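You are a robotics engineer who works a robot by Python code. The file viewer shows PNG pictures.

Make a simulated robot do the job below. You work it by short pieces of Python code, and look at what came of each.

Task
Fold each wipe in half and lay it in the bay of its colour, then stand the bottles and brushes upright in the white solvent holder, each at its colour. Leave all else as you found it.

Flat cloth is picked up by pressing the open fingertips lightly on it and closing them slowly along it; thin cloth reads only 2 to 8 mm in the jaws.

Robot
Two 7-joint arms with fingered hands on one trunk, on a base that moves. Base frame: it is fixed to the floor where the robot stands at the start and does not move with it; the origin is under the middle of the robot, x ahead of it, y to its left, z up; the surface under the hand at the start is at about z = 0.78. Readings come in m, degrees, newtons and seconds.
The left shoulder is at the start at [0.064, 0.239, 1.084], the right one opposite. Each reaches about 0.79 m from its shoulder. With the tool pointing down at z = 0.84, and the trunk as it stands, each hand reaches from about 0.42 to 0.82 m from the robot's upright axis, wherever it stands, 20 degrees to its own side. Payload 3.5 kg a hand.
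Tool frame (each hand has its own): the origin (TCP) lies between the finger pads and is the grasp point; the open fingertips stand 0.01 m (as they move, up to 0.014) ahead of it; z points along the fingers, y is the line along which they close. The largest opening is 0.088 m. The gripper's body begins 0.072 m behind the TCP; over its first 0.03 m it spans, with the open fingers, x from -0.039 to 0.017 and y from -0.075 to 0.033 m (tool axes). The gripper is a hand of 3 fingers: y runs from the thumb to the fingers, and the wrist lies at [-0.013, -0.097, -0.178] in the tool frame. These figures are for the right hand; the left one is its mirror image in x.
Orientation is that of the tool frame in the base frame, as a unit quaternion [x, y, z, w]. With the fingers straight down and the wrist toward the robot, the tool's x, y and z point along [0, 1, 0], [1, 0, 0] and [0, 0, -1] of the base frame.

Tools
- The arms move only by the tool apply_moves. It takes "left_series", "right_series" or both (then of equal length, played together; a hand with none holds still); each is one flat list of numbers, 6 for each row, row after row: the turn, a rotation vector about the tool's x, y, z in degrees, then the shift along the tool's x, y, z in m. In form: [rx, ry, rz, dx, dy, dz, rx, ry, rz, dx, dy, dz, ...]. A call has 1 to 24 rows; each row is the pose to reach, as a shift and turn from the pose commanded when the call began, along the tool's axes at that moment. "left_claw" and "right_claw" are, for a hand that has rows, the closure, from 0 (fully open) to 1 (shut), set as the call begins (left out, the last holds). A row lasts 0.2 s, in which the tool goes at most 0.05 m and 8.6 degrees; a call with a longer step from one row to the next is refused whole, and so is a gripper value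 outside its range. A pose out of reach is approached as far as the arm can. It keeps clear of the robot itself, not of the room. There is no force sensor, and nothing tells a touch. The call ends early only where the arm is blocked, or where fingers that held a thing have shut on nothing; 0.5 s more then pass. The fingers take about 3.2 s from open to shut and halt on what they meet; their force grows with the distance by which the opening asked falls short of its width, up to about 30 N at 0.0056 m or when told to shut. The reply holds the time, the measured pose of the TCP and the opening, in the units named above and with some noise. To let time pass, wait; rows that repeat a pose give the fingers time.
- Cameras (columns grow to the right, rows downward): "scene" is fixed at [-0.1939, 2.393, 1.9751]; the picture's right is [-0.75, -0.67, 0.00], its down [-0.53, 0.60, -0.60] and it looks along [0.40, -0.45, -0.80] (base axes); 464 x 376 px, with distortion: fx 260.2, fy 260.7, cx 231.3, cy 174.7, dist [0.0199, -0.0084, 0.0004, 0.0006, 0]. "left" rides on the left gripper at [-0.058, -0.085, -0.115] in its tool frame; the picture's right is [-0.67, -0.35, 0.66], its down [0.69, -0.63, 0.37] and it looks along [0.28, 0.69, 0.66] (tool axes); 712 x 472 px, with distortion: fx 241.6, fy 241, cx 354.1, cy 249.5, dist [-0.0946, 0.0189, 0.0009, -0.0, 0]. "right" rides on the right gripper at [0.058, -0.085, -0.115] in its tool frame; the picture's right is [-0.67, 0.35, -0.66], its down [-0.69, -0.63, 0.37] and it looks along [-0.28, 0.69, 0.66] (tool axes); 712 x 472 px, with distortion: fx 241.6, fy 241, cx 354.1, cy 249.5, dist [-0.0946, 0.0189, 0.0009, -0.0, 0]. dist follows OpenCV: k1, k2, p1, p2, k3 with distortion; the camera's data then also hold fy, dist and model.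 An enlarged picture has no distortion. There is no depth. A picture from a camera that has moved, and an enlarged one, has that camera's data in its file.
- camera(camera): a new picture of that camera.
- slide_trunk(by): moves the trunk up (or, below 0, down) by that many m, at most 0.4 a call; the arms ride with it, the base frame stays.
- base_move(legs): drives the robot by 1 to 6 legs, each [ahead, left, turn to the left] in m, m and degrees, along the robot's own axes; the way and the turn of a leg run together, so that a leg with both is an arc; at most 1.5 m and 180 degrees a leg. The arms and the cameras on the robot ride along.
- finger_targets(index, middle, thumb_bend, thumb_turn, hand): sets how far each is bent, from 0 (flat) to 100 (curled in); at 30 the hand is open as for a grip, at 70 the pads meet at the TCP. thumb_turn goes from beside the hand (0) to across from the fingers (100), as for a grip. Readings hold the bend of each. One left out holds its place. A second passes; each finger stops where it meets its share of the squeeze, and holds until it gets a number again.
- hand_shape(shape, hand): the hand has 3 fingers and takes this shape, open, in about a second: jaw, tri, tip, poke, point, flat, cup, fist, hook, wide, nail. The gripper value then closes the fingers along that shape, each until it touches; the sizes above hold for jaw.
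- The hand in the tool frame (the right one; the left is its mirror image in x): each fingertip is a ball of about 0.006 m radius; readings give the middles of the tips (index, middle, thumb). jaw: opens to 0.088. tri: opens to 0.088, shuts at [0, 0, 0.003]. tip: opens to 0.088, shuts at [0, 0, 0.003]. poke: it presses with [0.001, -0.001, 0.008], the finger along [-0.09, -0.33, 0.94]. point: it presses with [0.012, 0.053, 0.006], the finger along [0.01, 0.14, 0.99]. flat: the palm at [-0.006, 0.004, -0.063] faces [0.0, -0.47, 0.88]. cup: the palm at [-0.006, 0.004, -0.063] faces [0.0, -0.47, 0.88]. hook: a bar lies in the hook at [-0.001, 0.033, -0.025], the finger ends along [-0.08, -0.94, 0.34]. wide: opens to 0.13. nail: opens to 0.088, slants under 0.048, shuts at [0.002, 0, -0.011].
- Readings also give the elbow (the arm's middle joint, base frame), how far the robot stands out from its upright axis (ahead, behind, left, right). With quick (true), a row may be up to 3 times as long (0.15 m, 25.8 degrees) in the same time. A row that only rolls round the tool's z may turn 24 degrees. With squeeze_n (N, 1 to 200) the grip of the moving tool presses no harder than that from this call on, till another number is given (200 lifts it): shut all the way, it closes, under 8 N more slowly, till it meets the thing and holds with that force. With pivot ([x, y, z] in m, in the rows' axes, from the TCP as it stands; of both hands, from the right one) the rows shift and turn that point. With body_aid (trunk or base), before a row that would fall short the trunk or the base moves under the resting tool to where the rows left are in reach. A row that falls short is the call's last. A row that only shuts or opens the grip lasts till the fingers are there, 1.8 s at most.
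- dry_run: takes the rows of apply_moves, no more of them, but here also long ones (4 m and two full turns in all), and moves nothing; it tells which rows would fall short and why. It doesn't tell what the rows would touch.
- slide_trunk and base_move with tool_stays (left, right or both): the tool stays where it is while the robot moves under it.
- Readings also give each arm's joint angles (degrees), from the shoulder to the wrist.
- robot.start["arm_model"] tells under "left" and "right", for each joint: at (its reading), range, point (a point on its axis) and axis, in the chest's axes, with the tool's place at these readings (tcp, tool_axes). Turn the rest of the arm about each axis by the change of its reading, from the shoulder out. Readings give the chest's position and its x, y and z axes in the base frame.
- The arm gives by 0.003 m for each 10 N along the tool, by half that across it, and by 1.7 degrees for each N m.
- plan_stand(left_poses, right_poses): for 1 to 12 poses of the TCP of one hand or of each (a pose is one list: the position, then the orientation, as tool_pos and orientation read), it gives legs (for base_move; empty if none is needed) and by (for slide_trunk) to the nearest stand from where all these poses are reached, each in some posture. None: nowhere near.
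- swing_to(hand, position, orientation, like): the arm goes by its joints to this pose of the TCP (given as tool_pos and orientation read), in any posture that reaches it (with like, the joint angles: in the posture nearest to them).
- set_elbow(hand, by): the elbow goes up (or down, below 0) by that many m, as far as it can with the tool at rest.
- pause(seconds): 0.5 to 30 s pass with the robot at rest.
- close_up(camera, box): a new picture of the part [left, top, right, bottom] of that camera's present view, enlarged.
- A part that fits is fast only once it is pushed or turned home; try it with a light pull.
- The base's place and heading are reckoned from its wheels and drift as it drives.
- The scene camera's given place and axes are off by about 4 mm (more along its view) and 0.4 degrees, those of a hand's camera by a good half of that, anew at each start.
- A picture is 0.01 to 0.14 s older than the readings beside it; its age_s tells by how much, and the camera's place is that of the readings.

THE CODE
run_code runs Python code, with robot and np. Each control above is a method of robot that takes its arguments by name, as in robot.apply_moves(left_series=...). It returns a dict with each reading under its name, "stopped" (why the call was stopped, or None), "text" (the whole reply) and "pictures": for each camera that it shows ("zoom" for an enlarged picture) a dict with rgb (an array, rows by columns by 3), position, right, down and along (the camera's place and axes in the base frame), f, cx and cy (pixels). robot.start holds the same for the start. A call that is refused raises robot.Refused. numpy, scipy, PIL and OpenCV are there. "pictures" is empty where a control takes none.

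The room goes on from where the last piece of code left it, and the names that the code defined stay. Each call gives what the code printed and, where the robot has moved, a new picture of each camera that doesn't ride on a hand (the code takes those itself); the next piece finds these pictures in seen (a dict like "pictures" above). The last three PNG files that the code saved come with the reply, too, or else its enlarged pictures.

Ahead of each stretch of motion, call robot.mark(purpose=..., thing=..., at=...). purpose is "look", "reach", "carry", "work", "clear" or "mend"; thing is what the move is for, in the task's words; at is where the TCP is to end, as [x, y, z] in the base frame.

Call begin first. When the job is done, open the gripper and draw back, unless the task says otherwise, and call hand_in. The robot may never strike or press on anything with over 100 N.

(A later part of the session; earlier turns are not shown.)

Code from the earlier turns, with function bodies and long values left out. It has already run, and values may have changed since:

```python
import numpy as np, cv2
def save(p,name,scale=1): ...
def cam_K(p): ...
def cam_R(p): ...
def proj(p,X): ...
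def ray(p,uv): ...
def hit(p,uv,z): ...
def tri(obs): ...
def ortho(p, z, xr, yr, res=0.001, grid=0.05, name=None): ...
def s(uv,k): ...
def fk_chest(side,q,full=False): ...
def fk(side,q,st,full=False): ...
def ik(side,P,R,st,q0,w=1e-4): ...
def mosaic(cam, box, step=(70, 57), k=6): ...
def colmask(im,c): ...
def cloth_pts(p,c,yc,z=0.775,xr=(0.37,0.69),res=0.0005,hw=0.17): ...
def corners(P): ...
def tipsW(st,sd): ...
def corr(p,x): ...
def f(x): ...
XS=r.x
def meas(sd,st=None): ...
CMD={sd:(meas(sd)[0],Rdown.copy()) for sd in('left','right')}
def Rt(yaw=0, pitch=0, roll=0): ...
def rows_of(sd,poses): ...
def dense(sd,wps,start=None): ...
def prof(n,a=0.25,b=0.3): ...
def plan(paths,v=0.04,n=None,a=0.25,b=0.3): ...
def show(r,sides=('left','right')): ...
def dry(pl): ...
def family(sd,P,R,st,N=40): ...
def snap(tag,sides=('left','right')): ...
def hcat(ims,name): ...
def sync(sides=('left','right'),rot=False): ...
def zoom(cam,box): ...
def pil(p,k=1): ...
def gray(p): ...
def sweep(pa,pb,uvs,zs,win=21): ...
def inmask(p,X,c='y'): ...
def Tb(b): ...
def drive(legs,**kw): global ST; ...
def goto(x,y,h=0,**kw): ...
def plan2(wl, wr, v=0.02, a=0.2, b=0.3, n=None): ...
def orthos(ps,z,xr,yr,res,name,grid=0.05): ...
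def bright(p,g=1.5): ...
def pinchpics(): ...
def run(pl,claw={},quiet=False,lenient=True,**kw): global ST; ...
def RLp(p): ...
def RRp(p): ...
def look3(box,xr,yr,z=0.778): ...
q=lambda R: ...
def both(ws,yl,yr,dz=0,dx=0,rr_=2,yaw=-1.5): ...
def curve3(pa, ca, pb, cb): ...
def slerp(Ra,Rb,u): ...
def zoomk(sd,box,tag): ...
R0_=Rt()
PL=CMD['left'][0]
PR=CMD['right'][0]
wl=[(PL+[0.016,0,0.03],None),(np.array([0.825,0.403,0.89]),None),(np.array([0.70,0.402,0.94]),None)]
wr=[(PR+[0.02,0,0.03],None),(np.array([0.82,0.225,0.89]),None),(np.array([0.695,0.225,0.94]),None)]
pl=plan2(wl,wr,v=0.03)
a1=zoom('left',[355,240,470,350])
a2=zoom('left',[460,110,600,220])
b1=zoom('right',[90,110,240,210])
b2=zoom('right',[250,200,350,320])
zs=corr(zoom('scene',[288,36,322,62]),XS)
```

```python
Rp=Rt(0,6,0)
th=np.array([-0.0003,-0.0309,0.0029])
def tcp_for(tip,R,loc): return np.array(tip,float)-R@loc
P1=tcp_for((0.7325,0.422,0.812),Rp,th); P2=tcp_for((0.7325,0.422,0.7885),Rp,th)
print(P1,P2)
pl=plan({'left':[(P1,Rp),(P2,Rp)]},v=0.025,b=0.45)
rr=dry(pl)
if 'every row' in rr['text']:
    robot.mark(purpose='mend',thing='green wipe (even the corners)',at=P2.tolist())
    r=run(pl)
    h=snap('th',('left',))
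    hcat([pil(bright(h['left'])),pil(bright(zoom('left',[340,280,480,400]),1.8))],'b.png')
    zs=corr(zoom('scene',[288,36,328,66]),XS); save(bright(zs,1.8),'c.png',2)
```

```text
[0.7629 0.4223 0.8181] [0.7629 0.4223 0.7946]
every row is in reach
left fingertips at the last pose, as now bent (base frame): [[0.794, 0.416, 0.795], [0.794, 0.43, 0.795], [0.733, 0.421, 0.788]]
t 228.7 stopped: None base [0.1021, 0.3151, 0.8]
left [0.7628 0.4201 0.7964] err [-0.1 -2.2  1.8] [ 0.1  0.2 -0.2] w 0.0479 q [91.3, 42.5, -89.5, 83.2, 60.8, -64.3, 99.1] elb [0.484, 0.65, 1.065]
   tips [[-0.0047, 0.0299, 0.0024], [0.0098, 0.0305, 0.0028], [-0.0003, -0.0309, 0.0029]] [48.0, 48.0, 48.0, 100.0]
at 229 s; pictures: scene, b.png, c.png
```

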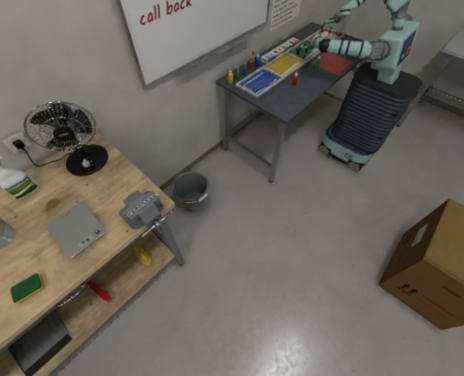

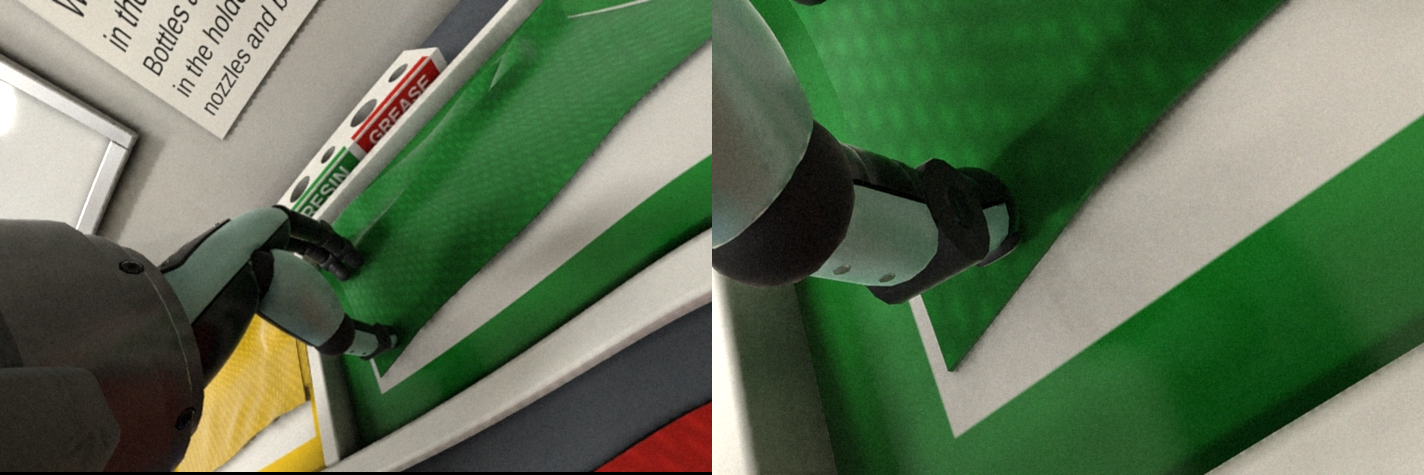

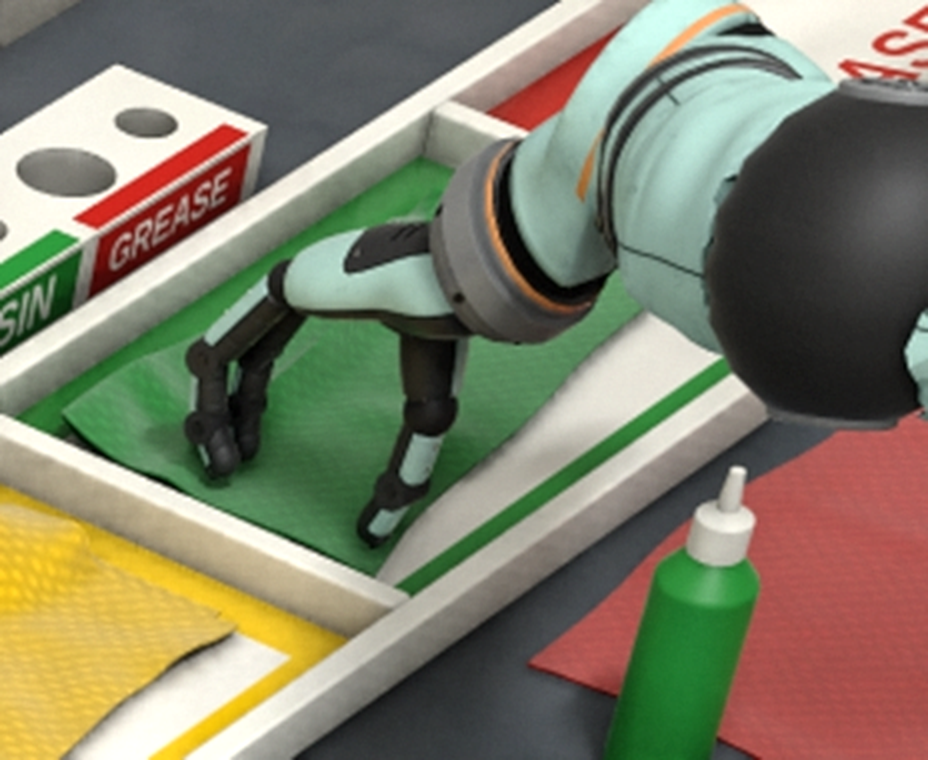

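```python
P3=P2+[0.028,0,0]
robot.mark(purpose='work',thing='green wipe (even the corners)',at=P3.tolist())
r=run(plan({'left':[(P3,Rp)]},n=7))
h=snap('th',('left',))
hcat([pil(bright(h['left'])),pil(bright(zoom('left',[340,280,480,400]),1.8))],'b.png')
zs=corr(zoom('scene',[288,36,328,66]),XS); save(bright(zs,1.8),'c.png',2)
hr=snap('th',('right',)); save(bright(zoom('right',[80,90,260,220]),1.8),'a.png')
```

```text
t 230.4 stopped: None base [0.1021, 0.3151, 0.8]
left [0.7907 0.42   0.7963] err [-0.2 -2.3  1.7] [ 0.   0.2 -0.1] w 0.0479 q [91.4, 39.1, -88.7, 74.2, 62.6, -60.2, 92.3] elb [0.489, 0.633, 1.06]
   tips [[-0.0047, 0.0299, 0.0024], [0.0098, 0.0305, 0.0028], [0.0005, -0.0306, 0.0017]] [48.0, 48.0, 49.0, 100.0]
at 230 s; pictures: scene, b.png, c.png, a.png
```

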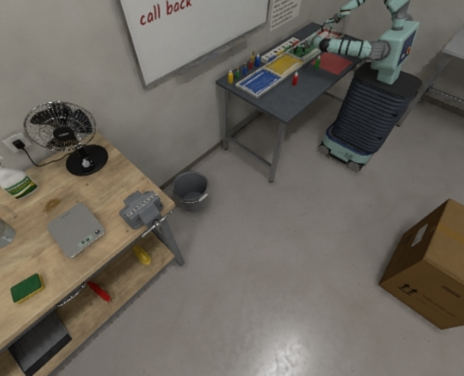

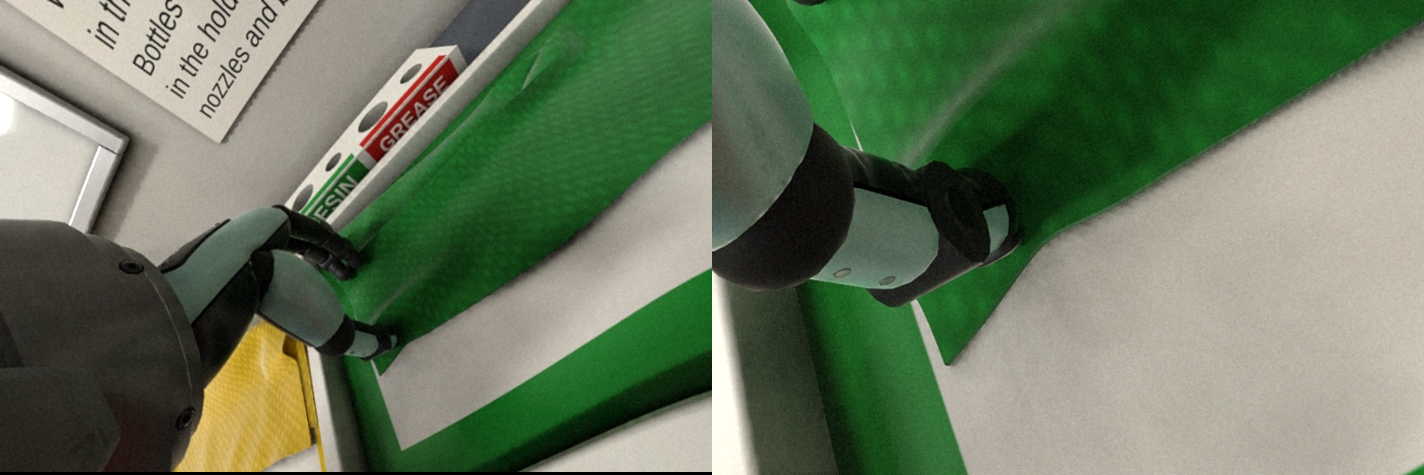

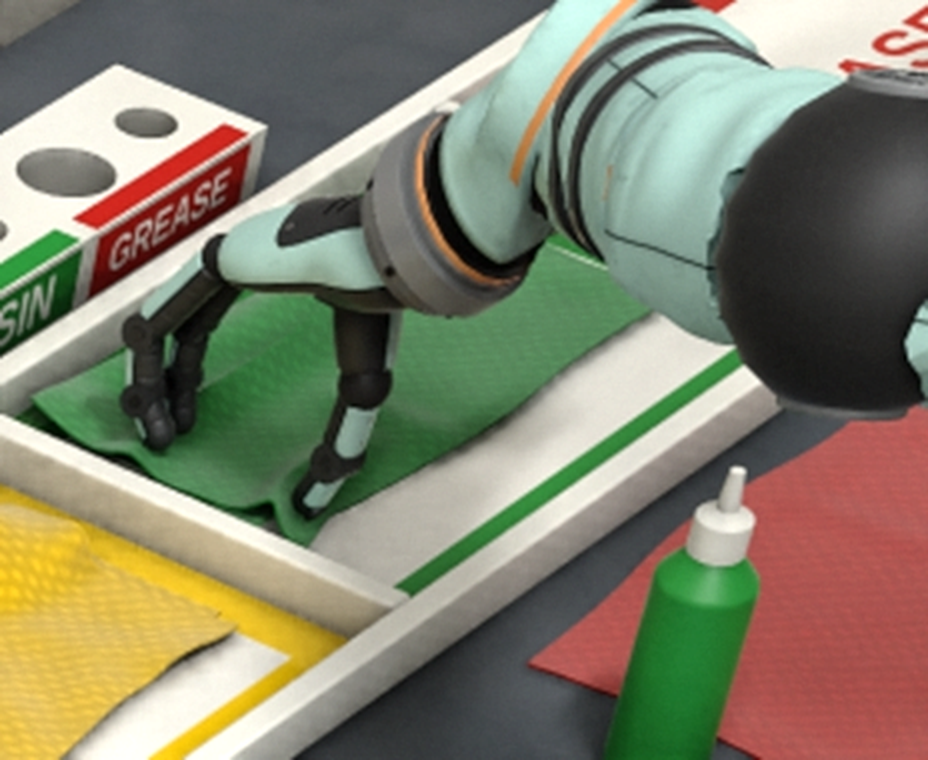

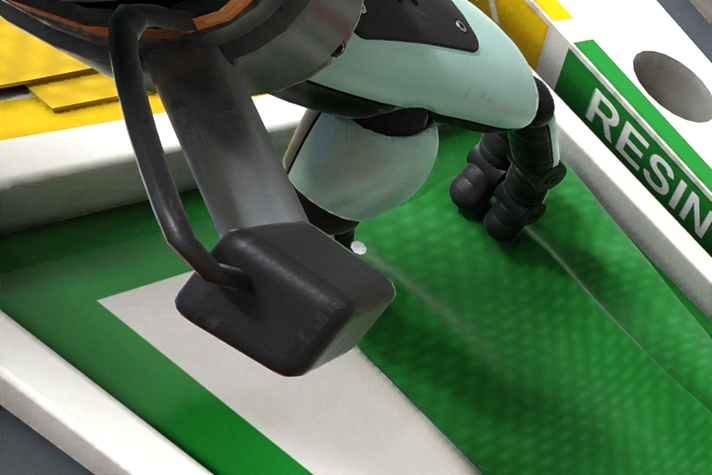

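```python
robot.mark(purpose='reach',thing='red wipe',at=[0.62,0.403,0.93])
pl=plan({'left':[(P3+[0,0,0.03],Rp),(np.array([0.74,0.41,0.90]),Rt(0,3,0)),(np.array([0.61,0.403,0.935]),R0_)],
         'right':[(np.array([0.606,0.226,0.935]),R0_)]},v=0.03)
r=run(pl,claw={'left':0.45,'right':0.0})
h=snap('look')
hcat([pil(bright(h['left'])),pil(bright(h['right']))],'b.png')
zs=corr(zoom('scene',[288,30,358,85]),XS)
orthos([bright(h['left']),bright(h['right']),bright(zs)],0.778,(0.37,0.92),(0.13,0.53),0.0007,'c.png')
hcat([pil(bright(corr(zoom('scene',[288,36,322,62]),XS),1.8)),pil(bright(zoom('right',[110,110,220,190]),1.8))],'a.png')
```

```text
t 233.3 stopped: None base [0.1021, 0.3151, 0.8]
left [0.6102 0.4016 0.9352] err [ 0.2 -1.4  0.2] [-0.2 -0.  -0.3] w 0.0476 q [110.9, 57.3, -88.5, 121.5, 88.9, -89.8, 120.8] elb [0.455, 0.69, 1.181]
   tips [[-0.0047, 0.0299, 0.0024], [0.0098, 0.0305, 0.0028], [0.0005, -0.0306, 0.0017]] [48.0, 48.0, 49.0, 100.0]
right [0.6052 0.2243 0.935 ] err [-0.8 -1.7  0. ] [ 0.2  0.  -0.2] w 0.0815 q [136.3, 54.7, -119.3, 123.9, -130.7, 65.0, -91.4] elb [0.43, -0.016, 1.275]
   tips [[0.0046, 0.049, 0.0033], [-0.0083, 0.0494, 0.0033], [0.0, -0.0505, 0.0014]] [31.0, 30.0, 35.0, 97.0]
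at 236 s; pictures: scene, b.png, c.png, a.png
```

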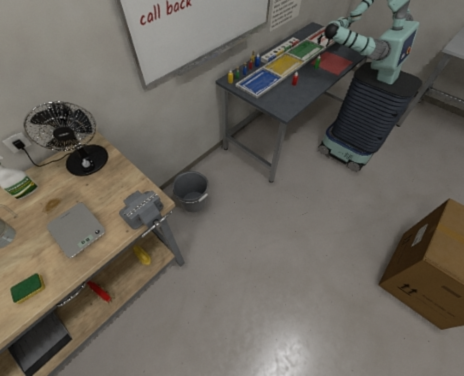

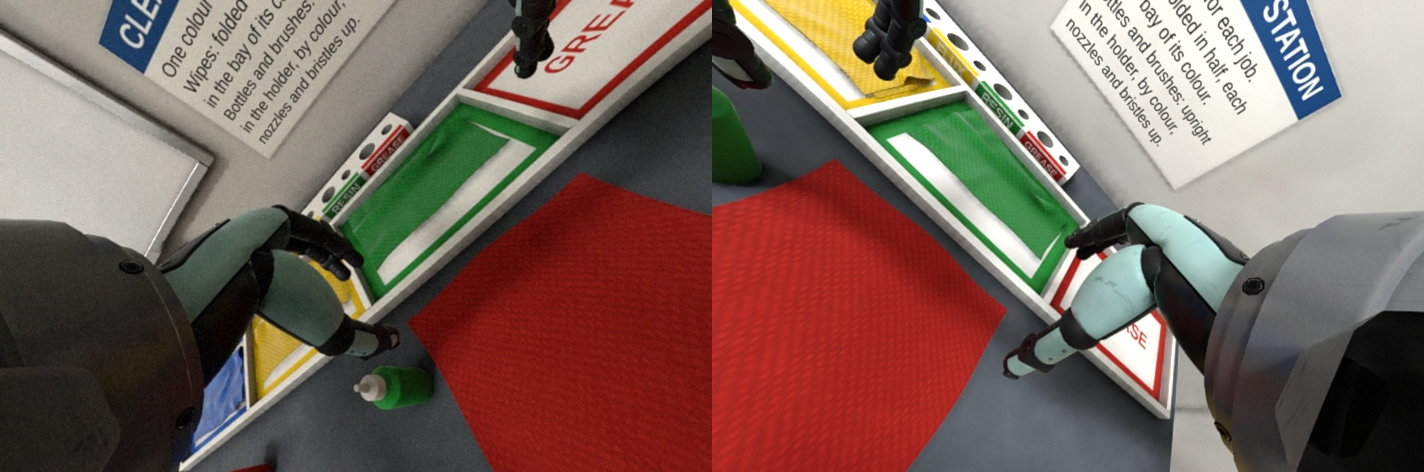

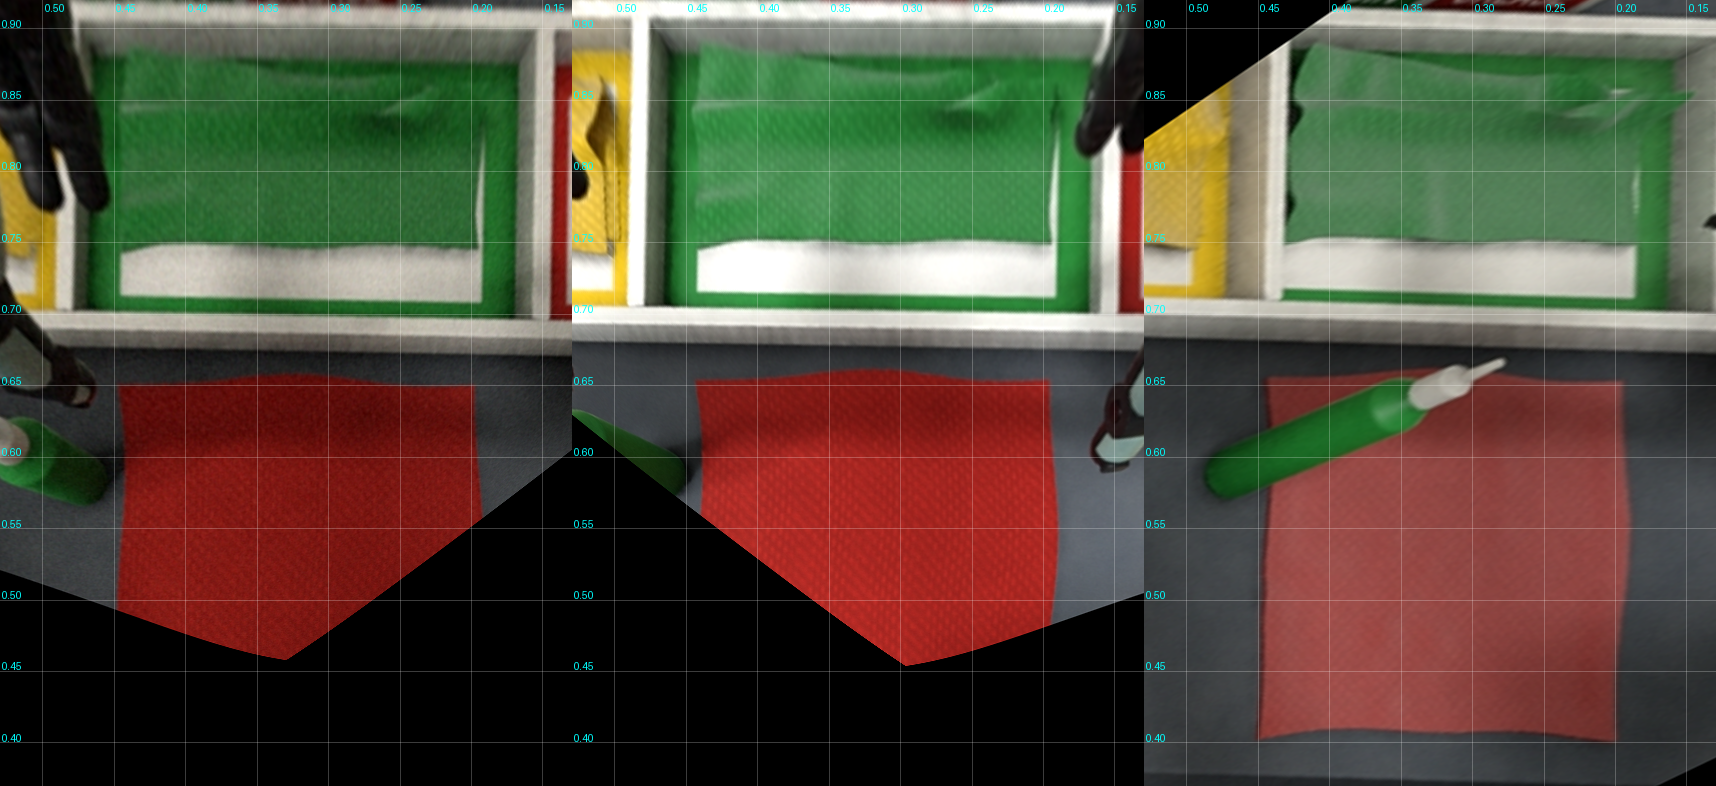

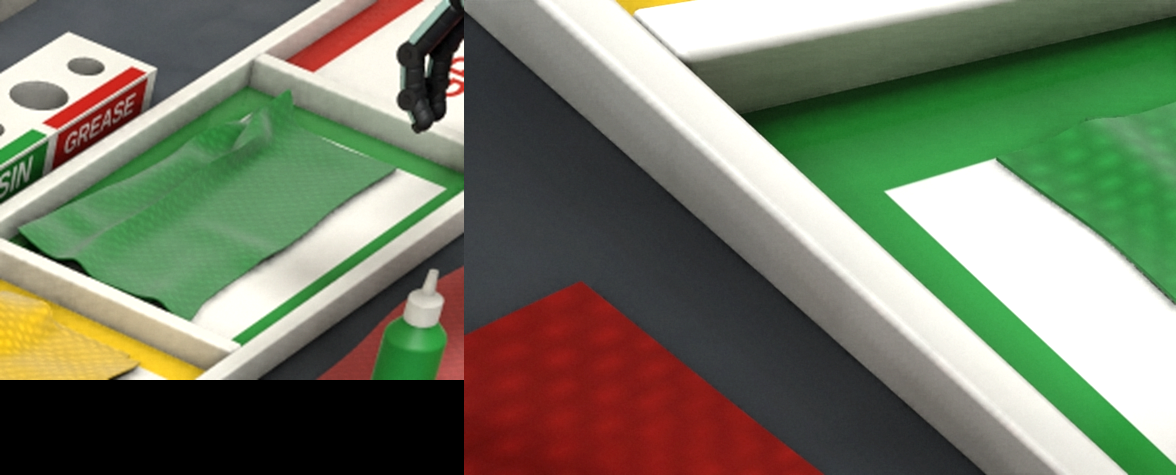

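```python
robot.mark(purpose='reach',thing='red wipe',at=[0.529,0.404,0.786])
yl,yr_=0.404,0.230
wl=[(np.array([0.545,yl,0.86]),R0_),(np.array([0.529,yl,0.81]),R0_),(np.array([0.529,yl,0.7857]),R0_)]
wr=[(np.array([0.544,yr_,0.86]),R0_),(np.array([0.529,yr_,0.81]),R0_),(np.array([0.529,yr_,0.7857]),R0_)]
pl=plan2(wl,wr,v=0.025,b=0.5)
rr=dry(pl)
if 'every row' in rr['text']:
    r=run(pl,claw={'left':0.17,'right':0.17})
    if not r['stopped']:
        robot.mark(purpose='work',thing='red wipe (pinch the midline)',at=[0.529,0.404,0.787])
        pl={'left':[(np.array([0.529,yl,z]),R0_) for z in (0.786,0.7862,0.7864,0.7866,0.7868)],'right':[(np.array([0.529,yr_,z]),R0_) for z in (0.786,0.7862,0.7864,0.7866,0.7868)]}
        r=run(pl,claw={'left':0.5,'right':0.5})
h=pinchpics()
```

```text
every row is in reach
left fingertips at the last pose, as now bent (base frame): [[0.56, 0.398, 0.782], [0.56, 0.412, 0.782], [0.499, 0.403, 0.783]]
right fingertips at the last pose, as now bent (base frame): [[0.578, 0.233, 0.783], [0.579, 0.219, 0.783], [0.479, 0.228, 0.785]]
t 238.6 stopped: None base [0.1021, 0.3151, 0.8]
left [0.5296 0.4022 0.7888] err [ 0.6 -1.8  3.1] [-0.1 -0.2 -0.3] w 0.072 q [95.1, 47.7, -101.6, 131.1, 63.9, -96.9, 146.3] elb [0.477, 0.671, 1.091]
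   tips [[-0.0049, 0.0417, 0.0033], [0.0101, 0.0433, 0.0032], [0.0003, -0.0433, 0.0022]] [37.0, 37.0, 38.0, 98.0]
right [0.5286 0.2291 0.7893] err [-0.4 -0.9  3.6] [ 0.2  0.  -0.2] w 0.0728 q [123.7, 34.6, -131.7, 131.5, -163.9, 73.0, -54.4] elb [0.486, 0.065, 1.207]
   tips [[0.0051, 0.0398, 0.0039], [-0.009, 0.0418, 0.0032], [-0.0007, -0.0396, 0.0035]] [38.0, 38.0, 37.0, 99.0]
STOPPED stopped in row 3 (left hand): the held thing left the tool; the commanded pose is now the measured one
t 240.6 stopped: stopped in row 3 (left hand): the held thing left the tool; the commanded pose is now the measured one base [0.102, 0.3151, 0.8]
left [0.5295 0.402  0.7899] err [ 0.5 -2.   3.1] [-0.1 -0.4 -0.4] w 0.0524 q [95.2, 47.8, -101.5, 131.4, 63.9, -97.1, 146.4] elb [0.476, 0.671, 1.091]
   tips [[-0.0052, 0.0306, 0.0033], [0.0096, 0.0323, 0.0045], [-0.0006, -0.0334, 0.0016]] [48.0, 46.0, 44.0, 100.0]
right [0.5285 0.2289 0.7888] err [-0.5 -1.1  2. ] [ 0.1 -0.2 -0.2] w 0.0182 q [123.7, 34.5, -131.7, 131.6, -164.1, 73.4, -54.3] elb [0.487, 0.066, 1.206]
   tips [[0.0052, 0.0062, 0.0019], [-0.0093, 0.0181, 0.0011], [0.0018, -0.0101, 0.002]] [70.0, 60.0, 63.0, 100.0]
at 241 s; pictures: scene, b.png, a.png, c.png
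```

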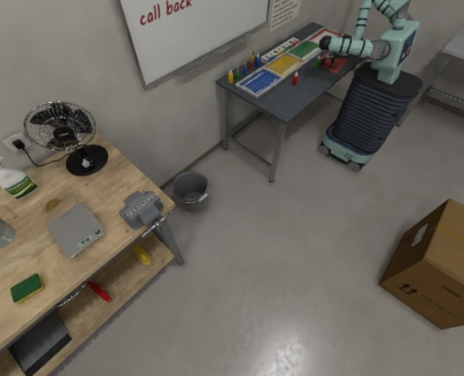

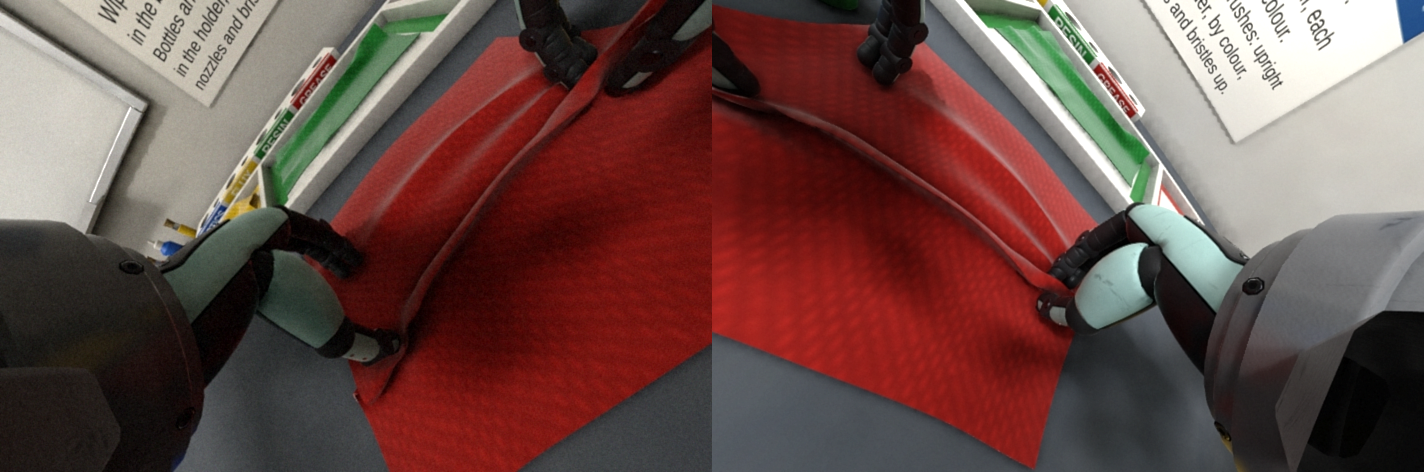

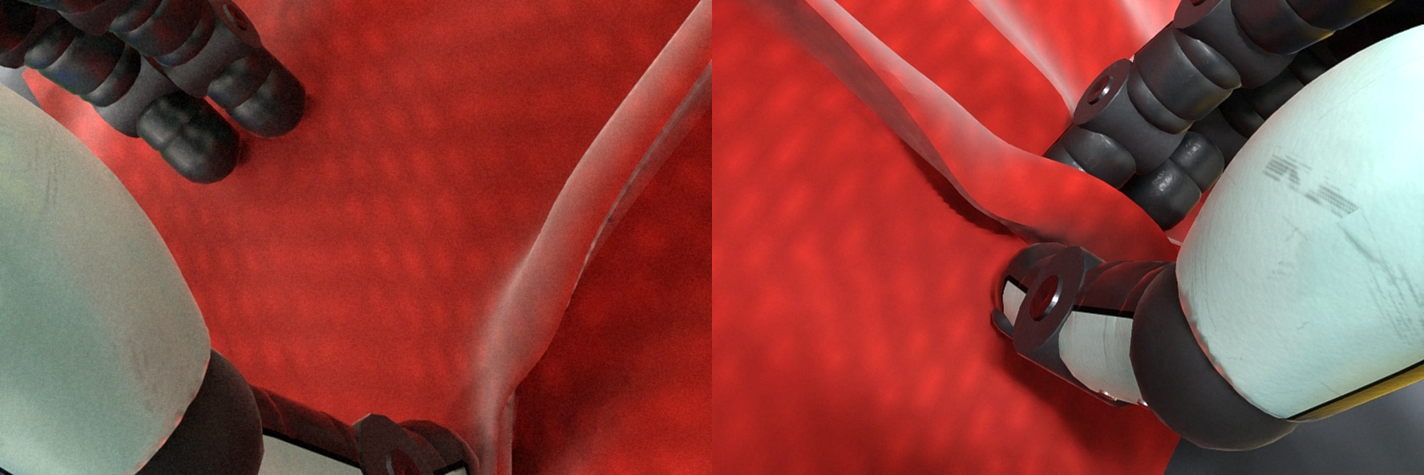

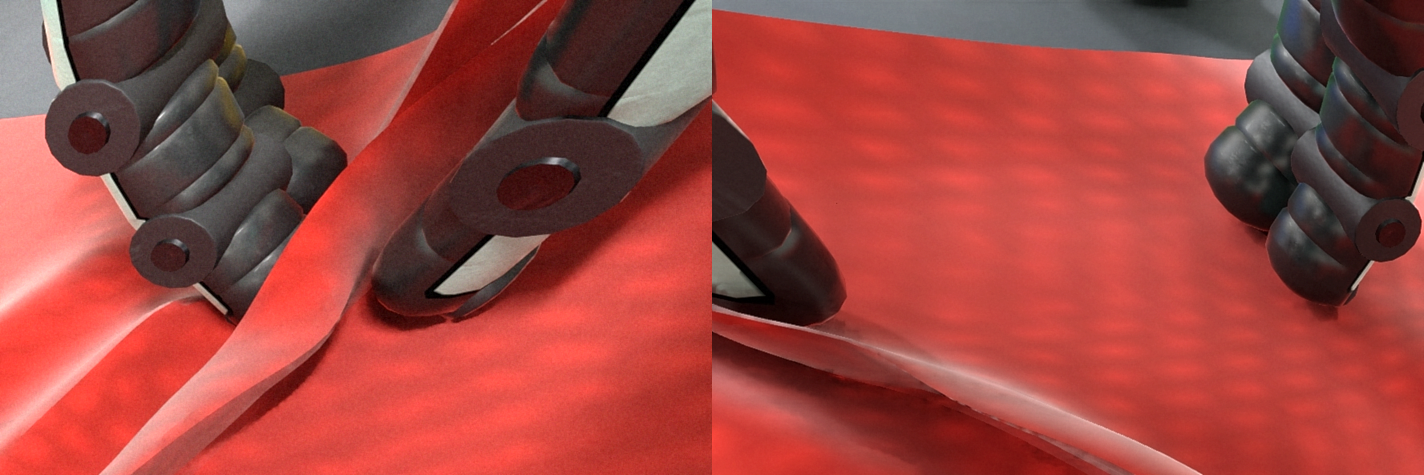

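```python
zs=corr(zoom('scene',[312,45,356,81]),XS); save(bright(zs),'a.png',2)
orthos([bright(h['left']),bright(h['right']),bright(zs)],0.778,(0.37,0.70),(0.13,0.50),0.0006,'c.png')
hcat([pil(bright(zoom('left',[320,280,500,420]),1.8)),pil(bright(zoom('right',[0,0,200,150]),1.8))],'b.png')
```

```text
at 241 s; pictures: a.png, c.png, b.png
```

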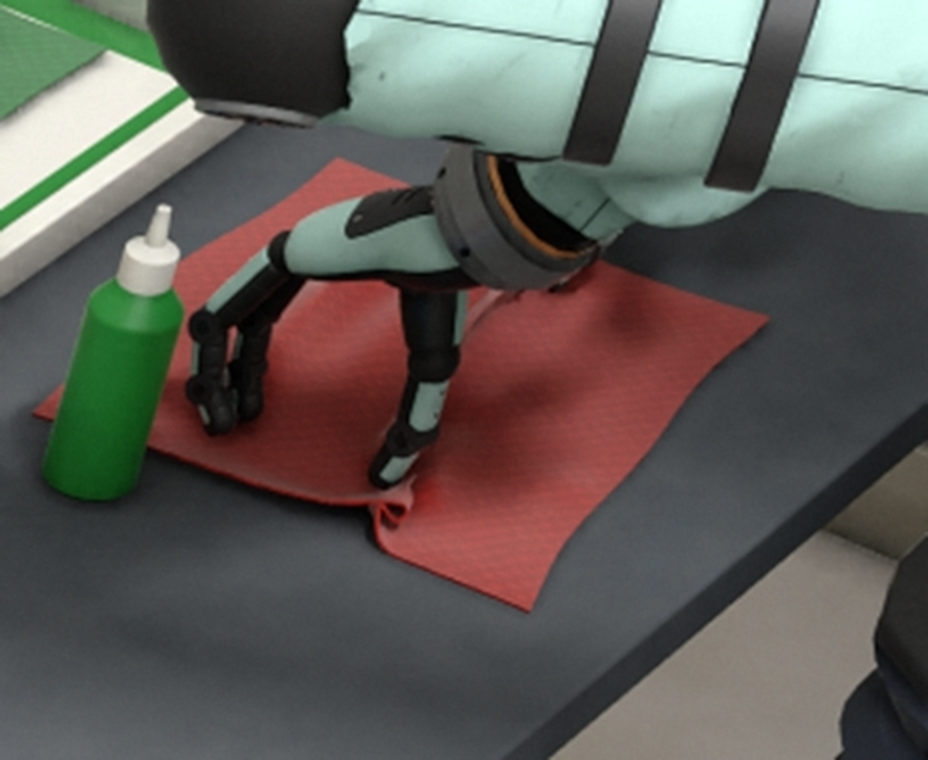

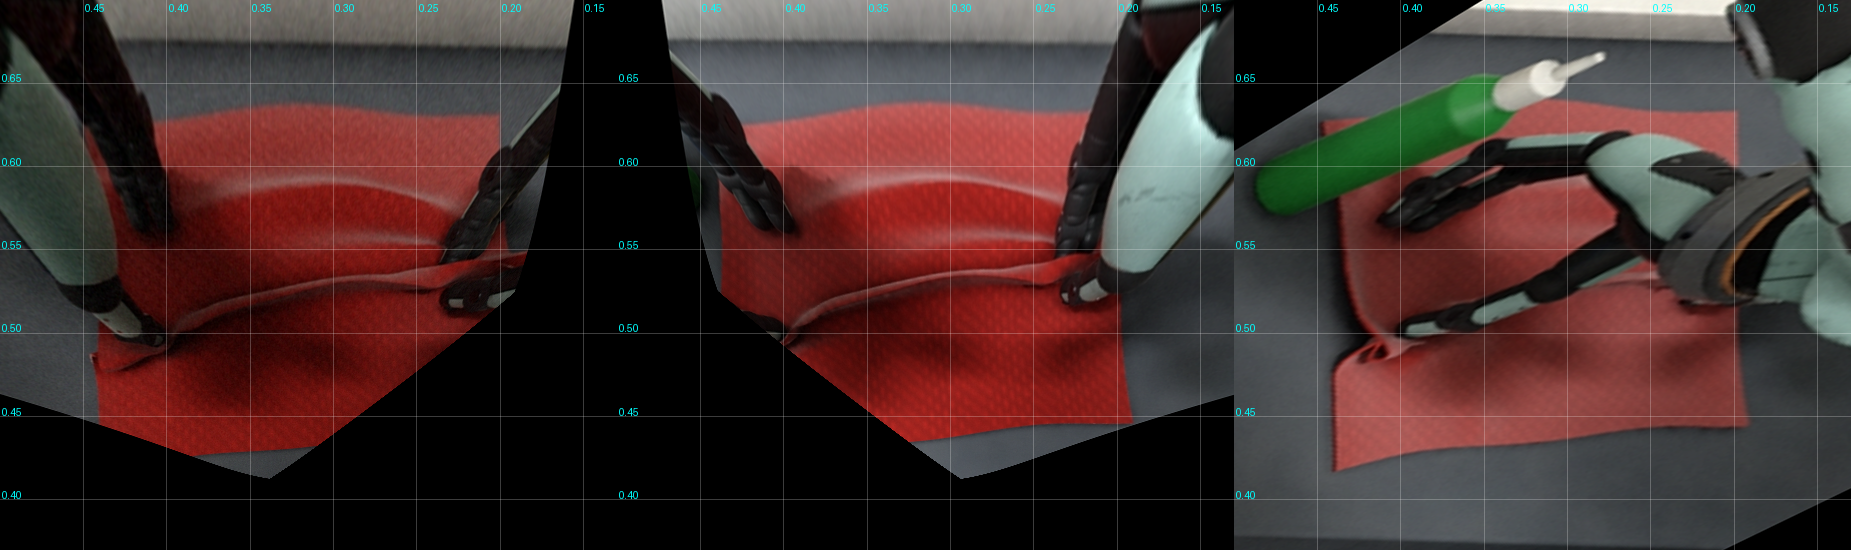

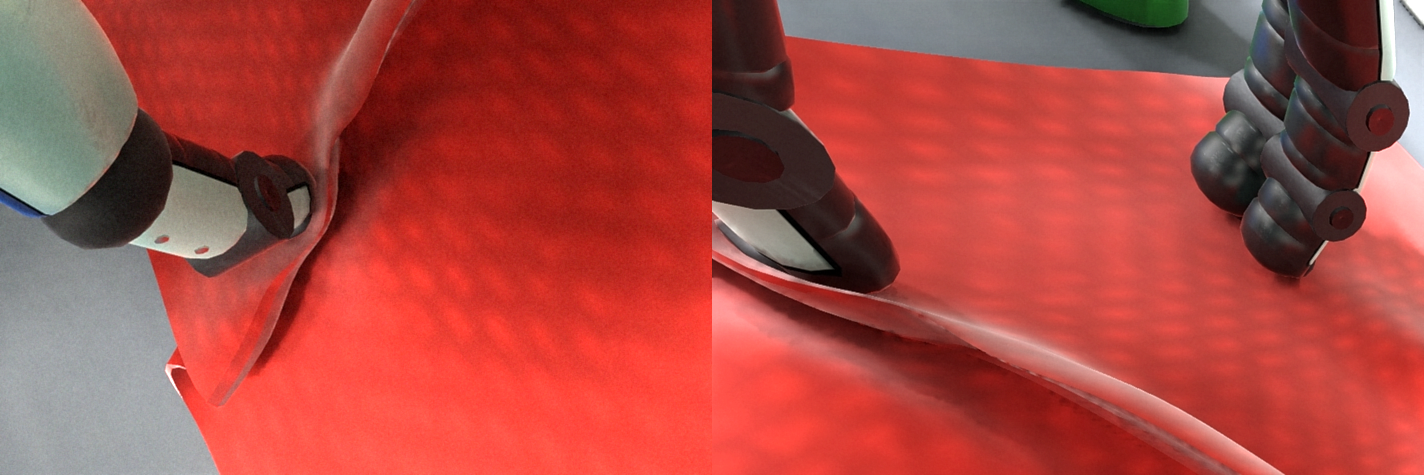

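```python
robot.mark(purpose='mend',thing='red wipe (pinch the midline)',at=[0.508,0.403,0.82])
sync()
pl=plan({'left':[(np.array([0.529,0.403,0.812]),R0_),(np.array([0.508,0.403,0.822]),R0_)]},n=8)
pl['right']=[(np.array([0.5288,0.230,0.788]),R0_)]*8
r=run(pl,claw={'left':0.4,'right':0.975})
h=snap('p')
zs=corr(zoom('scene',[312,45,356,81]),XS); save(bright(zs),'a.png',2)
orthos([bright(h['left']),bright(h['right']),bright(zs)],0.778,(0.37,0.70),(0.13,0.50),0.0006,'c.png')
hcat([pil(bright(h['left'])),pil(bright(h['right']))],'b.png')
```

```text
t 242.9 stopped: None base [0.1021, 0.3151, 0.8]
left [0.5079 0.4036 0.8211] err [-0.1  0.6 -0.9] [ 0.2 -0.   0.2] w 0.0521 q [99.6, 48.9, -100.1, 137.6, 71.5, -102.3, 151.4] elb [0.476, 0.669, 1.115]
   tips [[-0.0049, 0.0317, 0.0028], [0.0097, 0.0332, 0.0044], [-0.0006, -0.0334, 0.0016]] [47.0, 46.0, 47.0, 99.0]
right [0.5295 0.2303 0.7892] err [0.7 0.3 1.2] [ 0.1 -0.2 -0.2] w 0.0034 q [123.6, 34.5, -131.5, 131.4, -163.9, 73.3, -54.5] elb [0.487, 0.066, 1.206]
   tips [[0.005, 0.0038, 0.0034], [-0.0101, 0.0071, 0.002], [0.0007, -0.0069, 0.0017]] [70.0, 70.0, 68.0, 100.0]
at 243 s; pictures: scene, a.png, c.png, b.png
```

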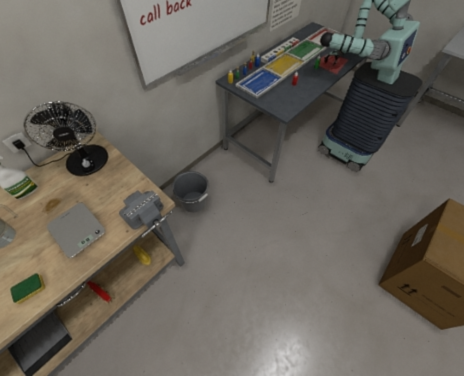

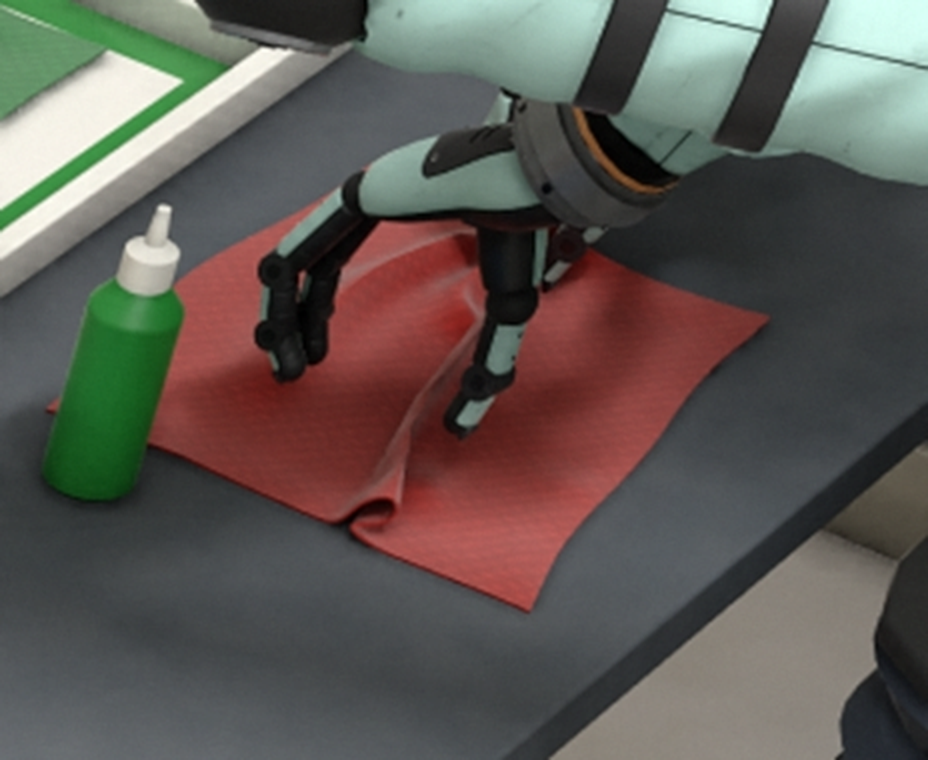

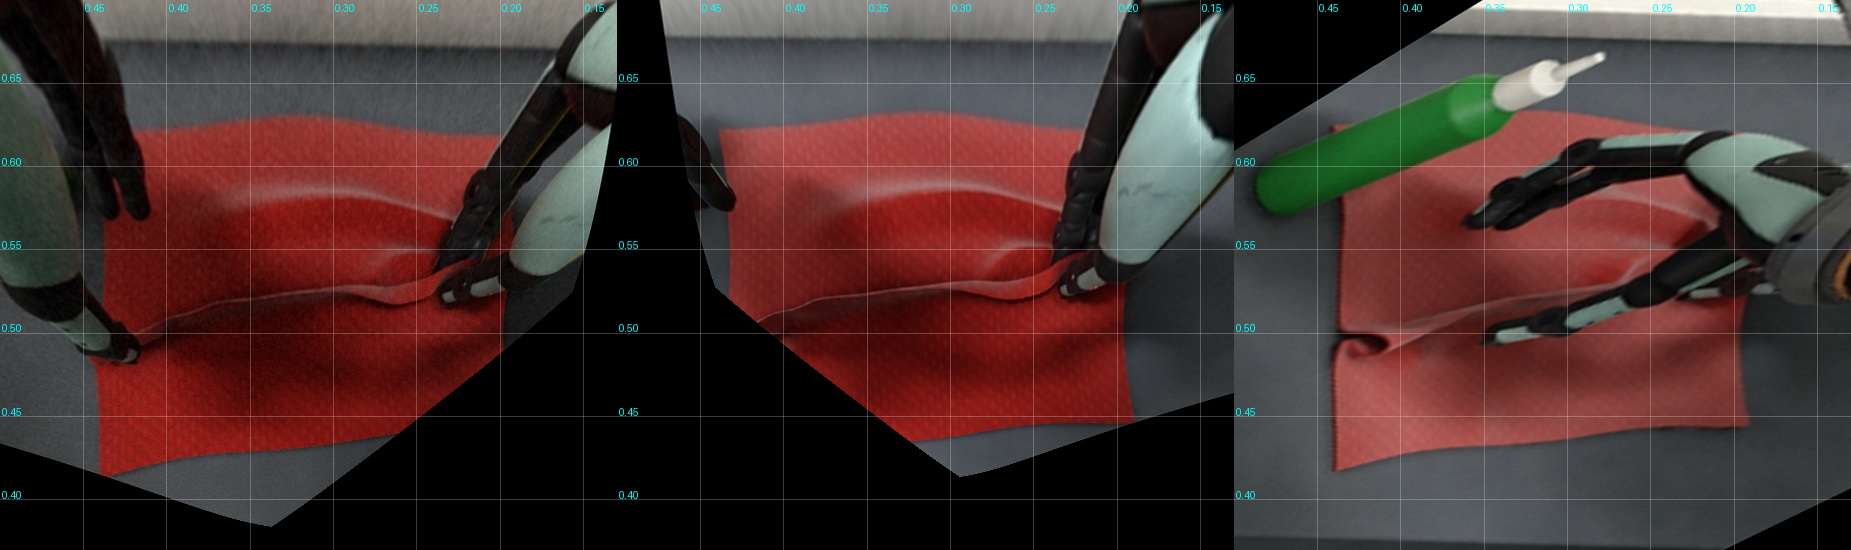

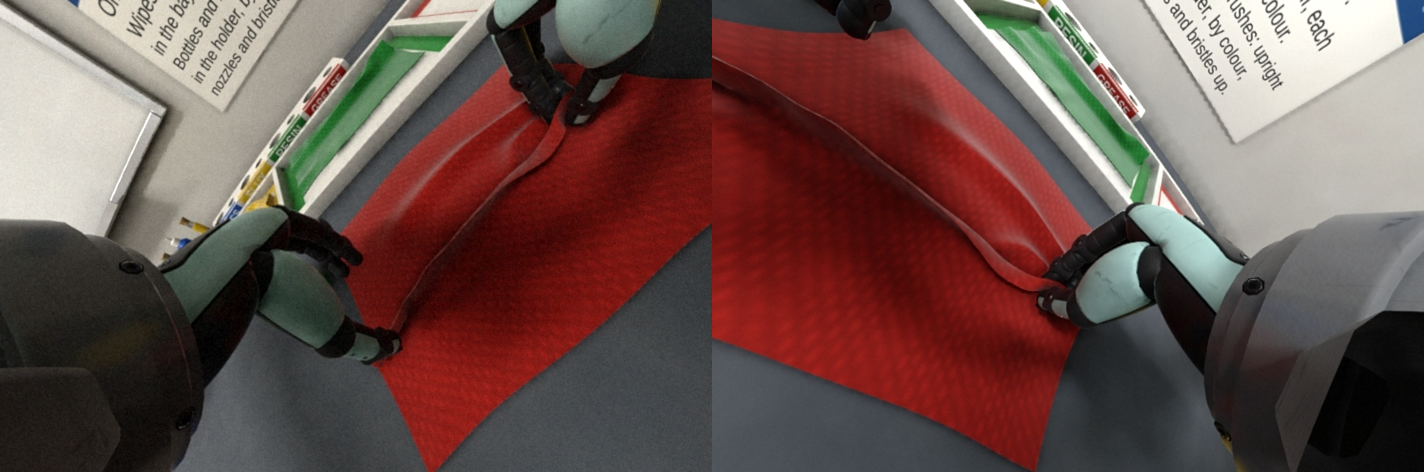

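```python
Rm=Rt(0,-2,0)
robot.mark(purpose='reach',thing='red wipe',at=[0.515,0.402,0.789])
r=run(plan({'left':[(np.array([0.514,0.402,0.803]),Rm),(np.array([0.515,0.402,0.7890]),Rm)]},n=6,b=0.5),claw={'left':0.39})
if not r['stopped']:
    robot.mark(purpose='work',thing='red wipe (pinch the midline)',at=[0.504,0.402,0.789])
    xs=np.linspace(0.515,0.507,7)[1:]
    r=run({'left':[(np.array([x,0.402,0.7888]),Rm) for x in xs]},claw={'left':0.76})
h=snap('p')
zs=corr(zoom('scene',[312,45,356,81]),XS); save(bright(zs),'a.png',2)
orthos([bright(h['left']),bright(h['right']),bright(zs)],0.778,(0.37,0.70),(0.13,0.50),0.0006,'c.png')
hcat([pil(bright(h['left'])),pil(bright(h['right']))],'b.png')
```

```text
t 244.9 stopped: None base [0.1021, 0.3151, 0.8]
left [0.5149 0.4019 0.79  ] err [-0.1 -0.1  1. ] [ 0.2 -0.4  0.2] w 0.0524 q [95.0, 47.4, -101.0, 132.9, 66.8, -98.7, 147.8] elb [0.477, 0.669, 1.09]
   tips [[-0.0053, 0.0331, 0.0026], [0.0085, 0.0316, 0.0033], [-0.0006, -0.0334, 0.0016]] [46.0, 46.0, 47.0, 99.0]
STOPPED stopped in row 6 (left hand): the held thing left the tool; the commanded pose is now the measured one
t 246.9 stopped: stopped in row 6 (left hand): the held thing left the tool; the commanded pose is now the measured one base [0.102, 0.3151, 0.8]
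left [0.5059 0.4017 0.7901] err [-1.1 -0.3  1.3] [0.2 0.1 0.2] w 0.0238 q [95.1, 47.1, -101.1, 134.4, 67.6, -100.3, 149.7] elb [0.478, 0.668, 1.09]
   tips [[-0.0047, 0.0176, 0.0025], [0.0091, 0.0166, 0.0028], [0.0, -0.0191, 0.001]] [59.0, 61.0, 60.0, 100.0]
at 247 s; pictures: scene, a.png, c.png, b.png
```

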